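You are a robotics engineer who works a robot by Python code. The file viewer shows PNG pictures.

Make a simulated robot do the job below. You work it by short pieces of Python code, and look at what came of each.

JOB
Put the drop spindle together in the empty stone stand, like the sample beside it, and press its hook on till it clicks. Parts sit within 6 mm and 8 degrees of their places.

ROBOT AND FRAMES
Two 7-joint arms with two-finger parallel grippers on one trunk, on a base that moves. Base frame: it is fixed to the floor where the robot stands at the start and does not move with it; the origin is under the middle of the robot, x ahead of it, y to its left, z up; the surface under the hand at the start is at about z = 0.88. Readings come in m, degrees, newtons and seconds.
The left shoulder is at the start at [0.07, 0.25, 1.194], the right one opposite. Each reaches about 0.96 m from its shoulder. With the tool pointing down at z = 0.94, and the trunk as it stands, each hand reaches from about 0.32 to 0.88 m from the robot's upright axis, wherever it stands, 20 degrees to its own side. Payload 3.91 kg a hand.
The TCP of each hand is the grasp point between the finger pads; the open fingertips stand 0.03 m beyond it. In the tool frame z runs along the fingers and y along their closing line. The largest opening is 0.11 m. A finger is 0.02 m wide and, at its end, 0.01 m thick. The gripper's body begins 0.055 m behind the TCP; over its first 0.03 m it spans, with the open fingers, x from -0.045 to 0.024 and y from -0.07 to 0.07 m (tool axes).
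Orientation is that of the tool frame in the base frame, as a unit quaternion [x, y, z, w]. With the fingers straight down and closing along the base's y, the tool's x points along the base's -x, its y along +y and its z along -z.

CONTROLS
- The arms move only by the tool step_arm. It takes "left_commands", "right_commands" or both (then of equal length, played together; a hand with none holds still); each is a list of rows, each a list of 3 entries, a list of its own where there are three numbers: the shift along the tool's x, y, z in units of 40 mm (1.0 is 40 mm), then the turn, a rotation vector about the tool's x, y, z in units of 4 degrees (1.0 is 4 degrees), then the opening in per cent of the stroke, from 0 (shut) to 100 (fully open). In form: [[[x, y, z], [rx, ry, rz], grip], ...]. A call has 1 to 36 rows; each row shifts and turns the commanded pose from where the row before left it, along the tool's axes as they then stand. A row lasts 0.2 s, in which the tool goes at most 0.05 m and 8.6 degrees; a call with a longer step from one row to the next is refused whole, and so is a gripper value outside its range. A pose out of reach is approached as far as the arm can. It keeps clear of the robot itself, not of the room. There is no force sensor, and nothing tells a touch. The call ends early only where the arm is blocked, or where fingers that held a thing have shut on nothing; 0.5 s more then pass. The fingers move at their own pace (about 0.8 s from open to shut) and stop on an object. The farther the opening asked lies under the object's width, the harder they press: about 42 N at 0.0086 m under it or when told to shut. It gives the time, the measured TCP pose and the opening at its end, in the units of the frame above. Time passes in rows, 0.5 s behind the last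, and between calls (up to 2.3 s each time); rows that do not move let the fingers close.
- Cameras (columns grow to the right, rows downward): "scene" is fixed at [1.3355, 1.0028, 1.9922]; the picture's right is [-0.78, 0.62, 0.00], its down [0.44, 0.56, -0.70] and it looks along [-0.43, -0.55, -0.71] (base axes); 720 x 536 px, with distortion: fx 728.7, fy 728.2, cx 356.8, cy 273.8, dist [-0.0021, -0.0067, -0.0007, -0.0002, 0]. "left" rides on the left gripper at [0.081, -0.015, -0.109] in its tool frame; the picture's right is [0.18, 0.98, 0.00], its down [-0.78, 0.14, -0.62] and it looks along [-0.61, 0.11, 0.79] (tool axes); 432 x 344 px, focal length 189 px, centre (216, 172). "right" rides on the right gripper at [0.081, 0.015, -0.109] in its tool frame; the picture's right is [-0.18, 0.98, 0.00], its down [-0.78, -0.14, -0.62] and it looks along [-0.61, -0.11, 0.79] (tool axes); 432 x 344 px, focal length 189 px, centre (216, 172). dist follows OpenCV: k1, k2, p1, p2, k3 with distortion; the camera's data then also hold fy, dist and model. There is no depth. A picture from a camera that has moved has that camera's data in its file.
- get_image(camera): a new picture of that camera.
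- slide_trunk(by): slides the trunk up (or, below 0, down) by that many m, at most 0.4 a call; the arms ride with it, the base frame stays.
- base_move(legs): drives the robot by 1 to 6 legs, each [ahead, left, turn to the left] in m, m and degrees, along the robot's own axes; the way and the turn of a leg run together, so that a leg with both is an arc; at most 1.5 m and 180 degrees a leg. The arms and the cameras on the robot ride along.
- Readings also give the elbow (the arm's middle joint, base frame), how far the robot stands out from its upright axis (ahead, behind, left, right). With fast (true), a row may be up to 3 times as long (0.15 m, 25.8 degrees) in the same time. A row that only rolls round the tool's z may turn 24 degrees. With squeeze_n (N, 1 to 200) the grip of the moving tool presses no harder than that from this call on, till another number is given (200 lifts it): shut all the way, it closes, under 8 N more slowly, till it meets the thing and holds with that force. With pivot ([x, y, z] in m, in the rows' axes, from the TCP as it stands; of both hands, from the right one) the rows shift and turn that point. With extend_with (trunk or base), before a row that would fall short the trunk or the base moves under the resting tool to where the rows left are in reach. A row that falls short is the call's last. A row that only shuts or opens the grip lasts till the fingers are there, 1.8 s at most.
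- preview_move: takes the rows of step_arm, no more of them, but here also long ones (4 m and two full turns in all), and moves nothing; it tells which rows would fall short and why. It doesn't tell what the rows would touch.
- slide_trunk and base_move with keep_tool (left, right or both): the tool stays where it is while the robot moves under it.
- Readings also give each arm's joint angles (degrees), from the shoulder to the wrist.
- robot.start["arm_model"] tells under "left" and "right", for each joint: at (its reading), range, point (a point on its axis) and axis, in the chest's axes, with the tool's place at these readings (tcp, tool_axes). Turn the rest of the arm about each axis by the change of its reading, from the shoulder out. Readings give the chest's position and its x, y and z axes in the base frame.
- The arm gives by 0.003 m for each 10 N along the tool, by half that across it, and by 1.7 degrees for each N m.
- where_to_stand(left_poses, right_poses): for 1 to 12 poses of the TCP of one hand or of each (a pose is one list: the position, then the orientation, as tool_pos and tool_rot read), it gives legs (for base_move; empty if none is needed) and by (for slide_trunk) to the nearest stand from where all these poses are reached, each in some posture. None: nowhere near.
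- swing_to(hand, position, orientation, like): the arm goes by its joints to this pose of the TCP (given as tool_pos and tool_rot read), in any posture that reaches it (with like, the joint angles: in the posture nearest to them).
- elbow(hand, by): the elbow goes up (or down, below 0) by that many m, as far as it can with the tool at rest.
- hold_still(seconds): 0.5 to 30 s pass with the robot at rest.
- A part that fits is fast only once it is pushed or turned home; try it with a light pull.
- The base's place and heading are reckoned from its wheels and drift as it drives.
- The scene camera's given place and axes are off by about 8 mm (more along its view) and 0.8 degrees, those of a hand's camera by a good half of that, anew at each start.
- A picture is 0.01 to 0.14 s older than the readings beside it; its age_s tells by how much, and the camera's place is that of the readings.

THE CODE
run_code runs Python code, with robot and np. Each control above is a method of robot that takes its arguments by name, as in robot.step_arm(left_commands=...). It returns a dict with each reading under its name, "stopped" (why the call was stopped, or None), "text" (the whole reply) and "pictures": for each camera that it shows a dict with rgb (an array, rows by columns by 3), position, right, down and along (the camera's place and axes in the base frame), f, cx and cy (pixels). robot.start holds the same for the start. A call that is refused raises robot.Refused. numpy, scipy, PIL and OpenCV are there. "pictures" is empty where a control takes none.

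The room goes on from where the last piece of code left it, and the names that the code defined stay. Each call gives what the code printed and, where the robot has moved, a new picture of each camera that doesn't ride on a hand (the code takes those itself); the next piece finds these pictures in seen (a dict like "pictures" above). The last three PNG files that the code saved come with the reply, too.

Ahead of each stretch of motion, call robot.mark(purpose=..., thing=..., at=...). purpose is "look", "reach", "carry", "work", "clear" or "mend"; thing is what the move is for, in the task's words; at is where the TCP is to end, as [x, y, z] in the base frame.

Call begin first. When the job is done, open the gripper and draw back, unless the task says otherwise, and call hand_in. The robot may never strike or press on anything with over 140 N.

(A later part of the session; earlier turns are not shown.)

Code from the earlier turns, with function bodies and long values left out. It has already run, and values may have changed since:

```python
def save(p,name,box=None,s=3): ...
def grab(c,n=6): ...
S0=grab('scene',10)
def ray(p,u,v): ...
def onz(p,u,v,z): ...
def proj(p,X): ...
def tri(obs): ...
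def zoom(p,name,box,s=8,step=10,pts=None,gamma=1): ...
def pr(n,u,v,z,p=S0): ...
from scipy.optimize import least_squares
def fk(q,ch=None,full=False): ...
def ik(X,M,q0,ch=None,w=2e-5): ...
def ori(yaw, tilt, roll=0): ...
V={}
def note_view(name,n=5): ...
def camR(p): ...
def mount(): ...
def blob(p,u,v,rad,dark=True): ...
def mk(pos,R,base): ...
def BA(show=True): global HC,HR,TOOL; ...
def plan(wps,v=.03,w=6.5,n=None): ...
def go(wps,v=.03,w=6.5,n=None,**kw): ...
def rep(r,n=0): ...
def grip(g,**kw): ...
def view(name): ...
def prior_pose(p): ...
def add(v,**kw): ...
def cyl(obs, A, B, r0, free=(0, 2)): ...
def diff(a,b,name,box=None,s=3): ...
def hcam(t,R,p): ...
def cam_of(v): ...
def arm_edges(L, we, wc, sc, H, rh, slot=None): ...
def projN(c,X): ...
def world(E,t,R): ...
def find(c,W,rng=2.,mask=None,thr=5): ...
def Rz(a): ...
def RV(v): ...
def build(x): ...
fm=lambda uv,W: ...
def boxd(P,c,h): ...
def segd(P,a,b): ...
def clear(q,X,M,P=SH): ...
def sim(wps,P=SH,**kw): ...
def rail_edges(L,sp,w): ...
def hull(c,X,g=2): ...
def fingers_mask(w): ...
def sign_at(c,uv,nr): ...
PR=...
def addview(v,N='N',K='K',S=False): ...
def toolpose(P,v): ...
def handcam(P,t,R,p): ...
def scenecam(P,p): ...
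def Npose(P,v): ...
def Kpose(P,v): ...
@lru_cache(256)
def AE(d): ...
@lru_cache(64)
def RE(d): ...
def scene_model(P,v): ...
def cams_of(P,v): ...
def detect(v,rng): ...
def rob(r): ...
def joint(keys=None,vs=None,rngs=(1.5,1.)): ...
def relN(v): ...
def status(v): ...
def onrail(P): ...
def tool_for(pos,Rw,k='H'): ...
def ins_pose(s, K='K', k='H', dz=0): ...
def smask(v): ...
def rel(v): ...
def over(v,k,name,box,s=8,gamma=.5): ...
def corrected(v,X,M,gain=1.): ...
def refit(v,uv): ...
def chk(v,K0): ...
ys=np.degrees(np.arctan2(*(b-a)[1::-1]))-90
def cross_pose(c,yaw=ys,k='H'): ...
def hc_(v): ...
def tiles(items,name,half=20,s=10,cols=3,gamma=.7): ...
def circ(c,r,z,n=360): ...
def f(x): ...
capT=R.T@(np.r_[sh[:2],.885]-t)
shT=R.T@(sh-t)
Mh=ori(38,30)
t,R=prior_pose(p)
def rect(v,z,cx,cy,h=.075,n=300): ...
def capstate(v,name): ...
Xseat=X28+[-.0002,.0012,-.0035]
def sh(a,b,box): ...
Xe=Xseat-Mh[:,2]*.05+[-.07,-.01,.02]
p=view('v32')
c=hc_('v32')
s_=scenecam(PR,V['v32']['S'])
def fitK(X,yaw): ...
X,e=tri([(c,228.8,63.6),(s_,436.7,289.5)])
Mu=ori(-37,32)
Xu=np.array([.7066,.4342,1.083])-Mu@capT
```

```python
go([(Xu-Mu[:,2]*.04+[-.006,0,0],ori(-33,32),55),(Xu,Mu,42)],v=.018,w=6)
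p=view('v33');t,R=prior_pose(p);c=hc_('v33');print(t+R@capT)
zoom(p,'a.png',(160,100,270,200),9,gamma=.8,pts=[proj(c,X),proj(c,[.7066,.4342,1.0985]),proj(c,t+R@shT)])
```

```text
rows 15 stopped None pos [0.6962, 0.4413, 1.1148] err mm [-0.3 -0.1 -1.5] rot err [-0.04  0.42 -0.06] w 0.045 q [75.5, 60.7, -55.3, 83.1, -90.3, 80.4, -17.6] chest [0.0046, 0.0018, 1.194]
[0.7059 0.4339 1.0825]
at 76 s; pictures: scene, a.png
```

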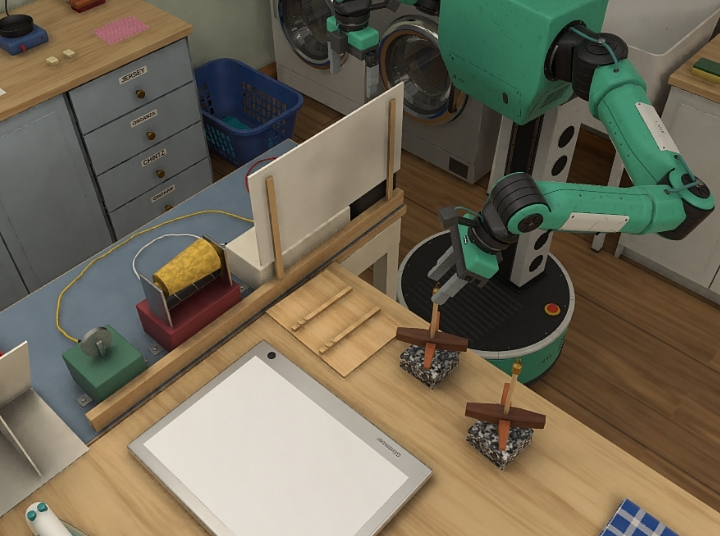

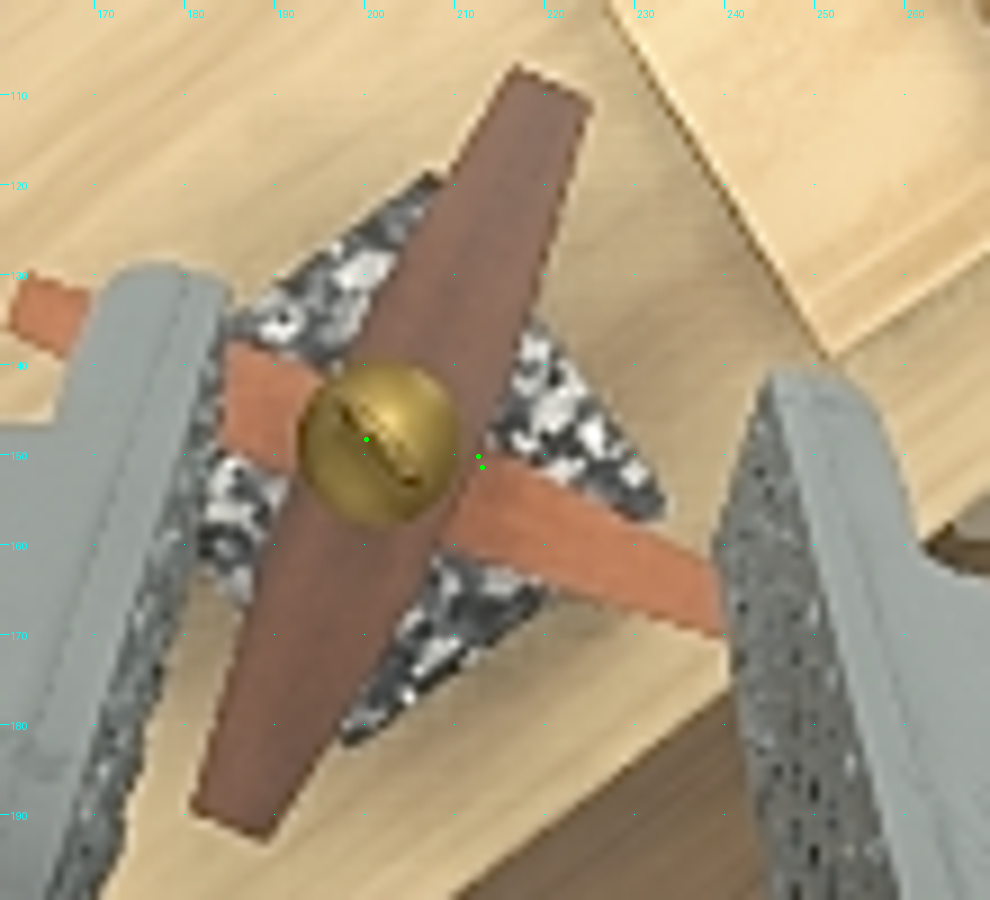

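```python
ctr=(onz(c,207.5,118.3,.914)+onz(c,197.5,182.9,.914))/2;print('stand centre',ctr,'cap',onz(c,201.4,148.7,1.0985))
go([(Xu,Mu,14.3)],n=10,squeeze_n=3)
p=view('v34');c=hc_('v34')
zoom(p,'a.png',(160,100,270,200),9,gamma=.8,pts=[proj(c,[*ctr[:2],1.0985])])
```

```text
stand centre [0.7067 0.4368 0.914 ] cap [0.7117 0.4412 1.0985]
rows 10 stopped None pos [0.6957, 0.4413, 1.1152] err mm [-0.8 -0.1 -1.1] rot err [ 0.06  0.27 -0.13] w 0.0152 q [75.5, 60.8, -55.2, 83.3, -90.4, 80.4, -17.6] chest [0.0046, 0.0017, 1.194]
at 79 s; pictures: scene, a.png
```

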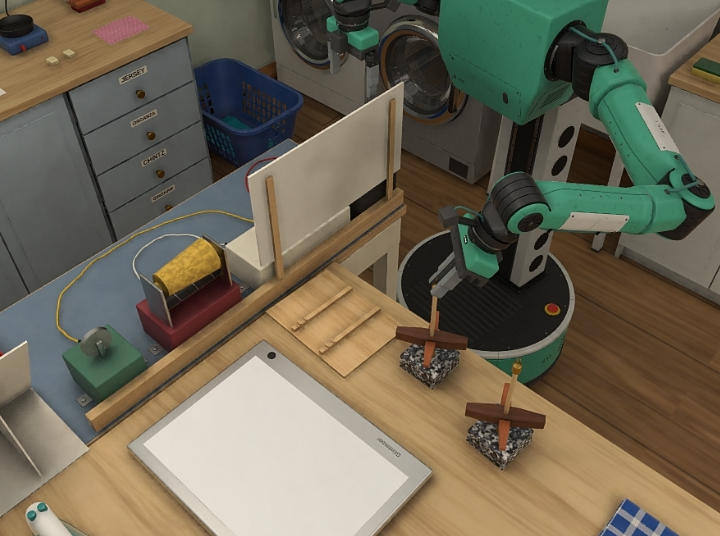

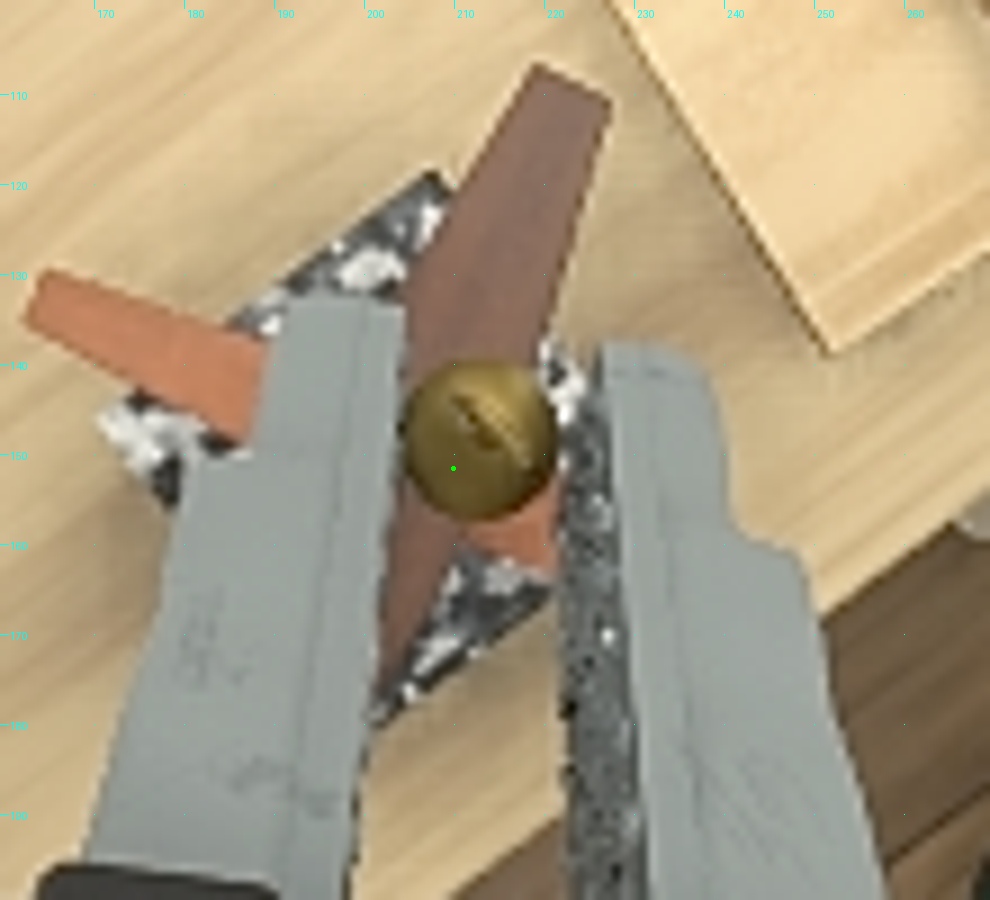

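```python
Xe=Xu-Mu[:,2]*.05+[-.07,0,.02]
robot.mark(purpose='clear',thing='drop spindle',at=Xe.tolist())
go([(Xu,Mu,42)],n=6)
p=view('v35');c=hc_('v35')
zoom(p,'a.png',(160,100,270,200),9,gamma=.8,pts=[proj(c,[*ctr[:2],1.0985])])
```

```text
rows 6 stopped None pos [0.6958, 0.4405, 1.116] err mm [-0.7 -0.9 -0.3] rot err [-0.25  0.14 -0.06] w 0.0464 q [75.4, 60.8, -55.1, 83.3, -90.3, 80.2, -17.6] chest [0.0045, 0.0018, 1.194]
at 81 s; pictures: scene, a.png
```

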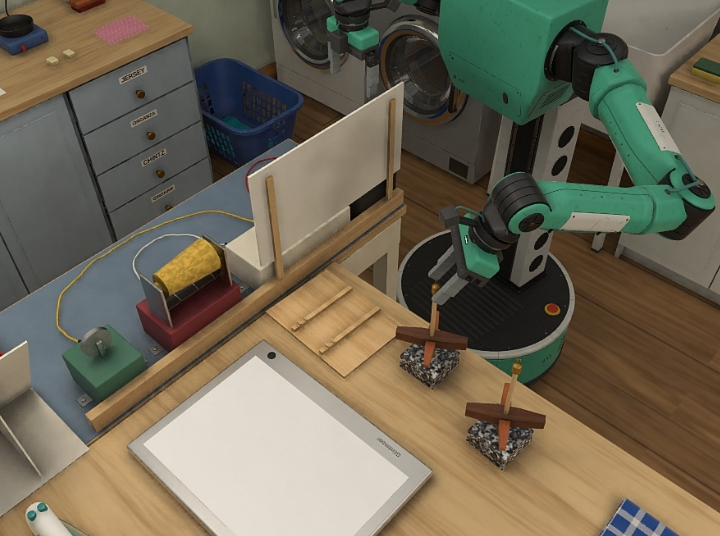

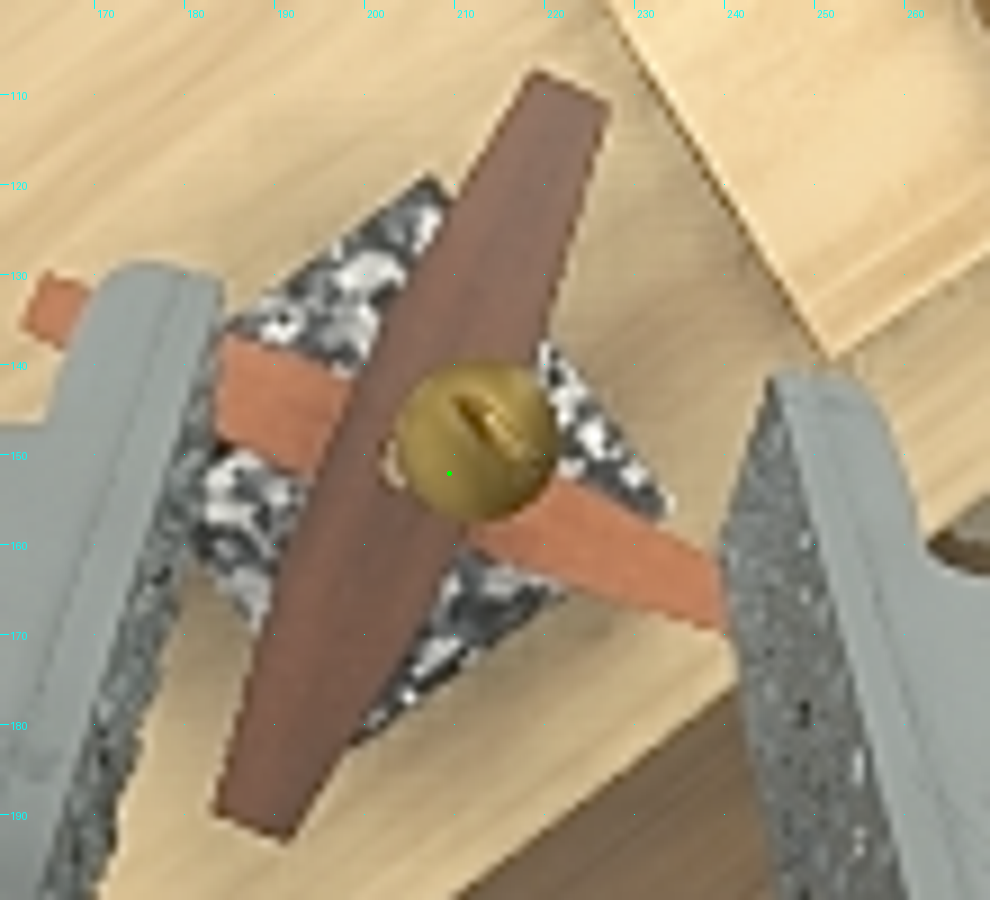

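```python
go([(Xu-Mu[:,2]*.035+[-.008,.006,0],Mu,70),(Xe,Mu,100)],v=.025,squeeze_n=200)
p=view('v36');c=hc_('v36');s_=scenecam(PR,p['S'])
print('ours',fitK([.7072,.4355,.972],ys+90))
zoom(p['S'],'a.png',(385,250,565,480),5,gamma=.7)
ax=np.array([.7068,.436,1.0985]);tiles([(c,ax,circ(ax,.007,ax[2],12)),(s_,ax,circ(ax,.007,ax[2],12))],'b.png',26,12,2)
```

```text
rows 7 stopped None pos [0.6063, 0.4554, 1.1779] err mm [ 1.  -1.9 -0.8] rot err [-0.34  0.06  0.15] w 0.1099 q [76.7, 71.9, -50.7, 96.5, -83.7, 85.3, -12.5] chest [0.0044, 0.0007, 1.1945]
ours (array([0.7071, 0.4345, 0.9708]), array([-0.3528,  2.0262, -0.634 ]))
at 83 s; pictures: scene, a.png, b.png
```

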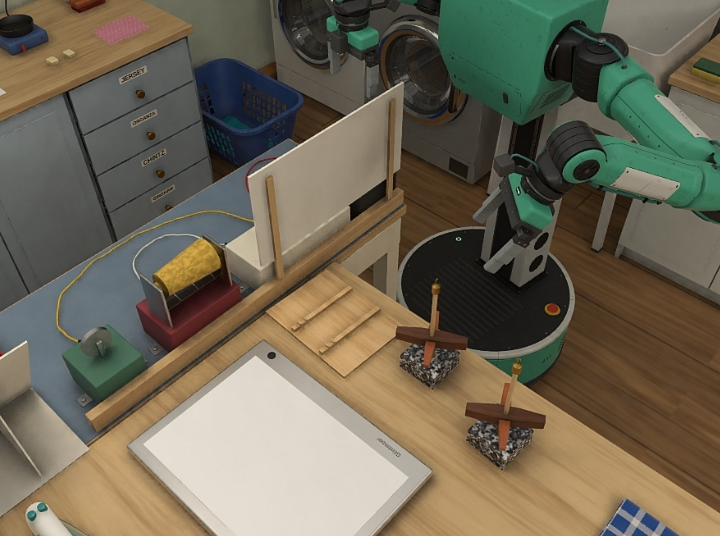

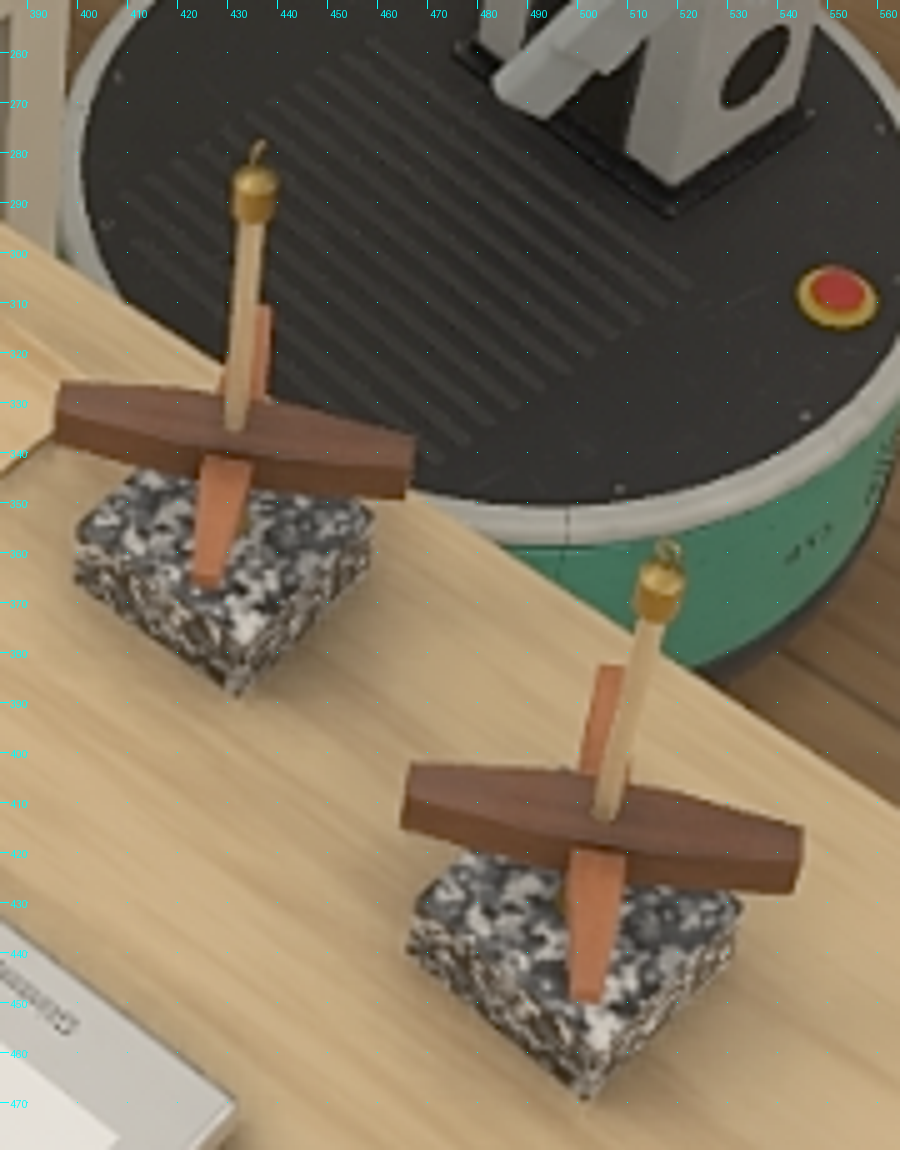

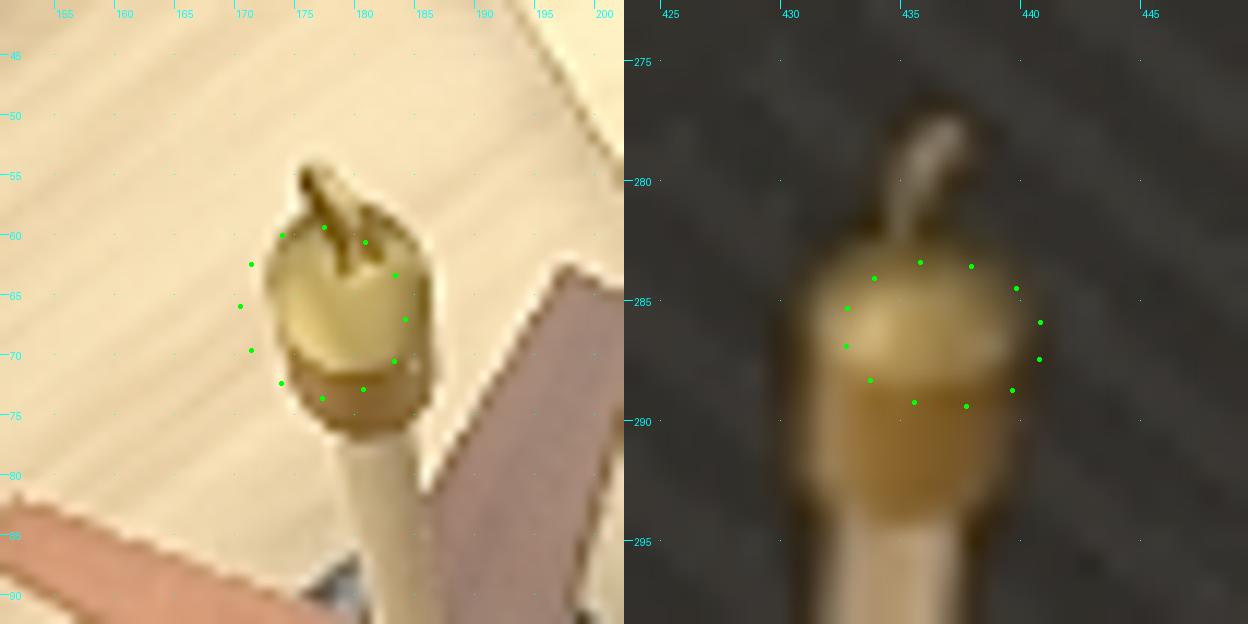

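Request:
hand_in()

```text
Handed in.
```

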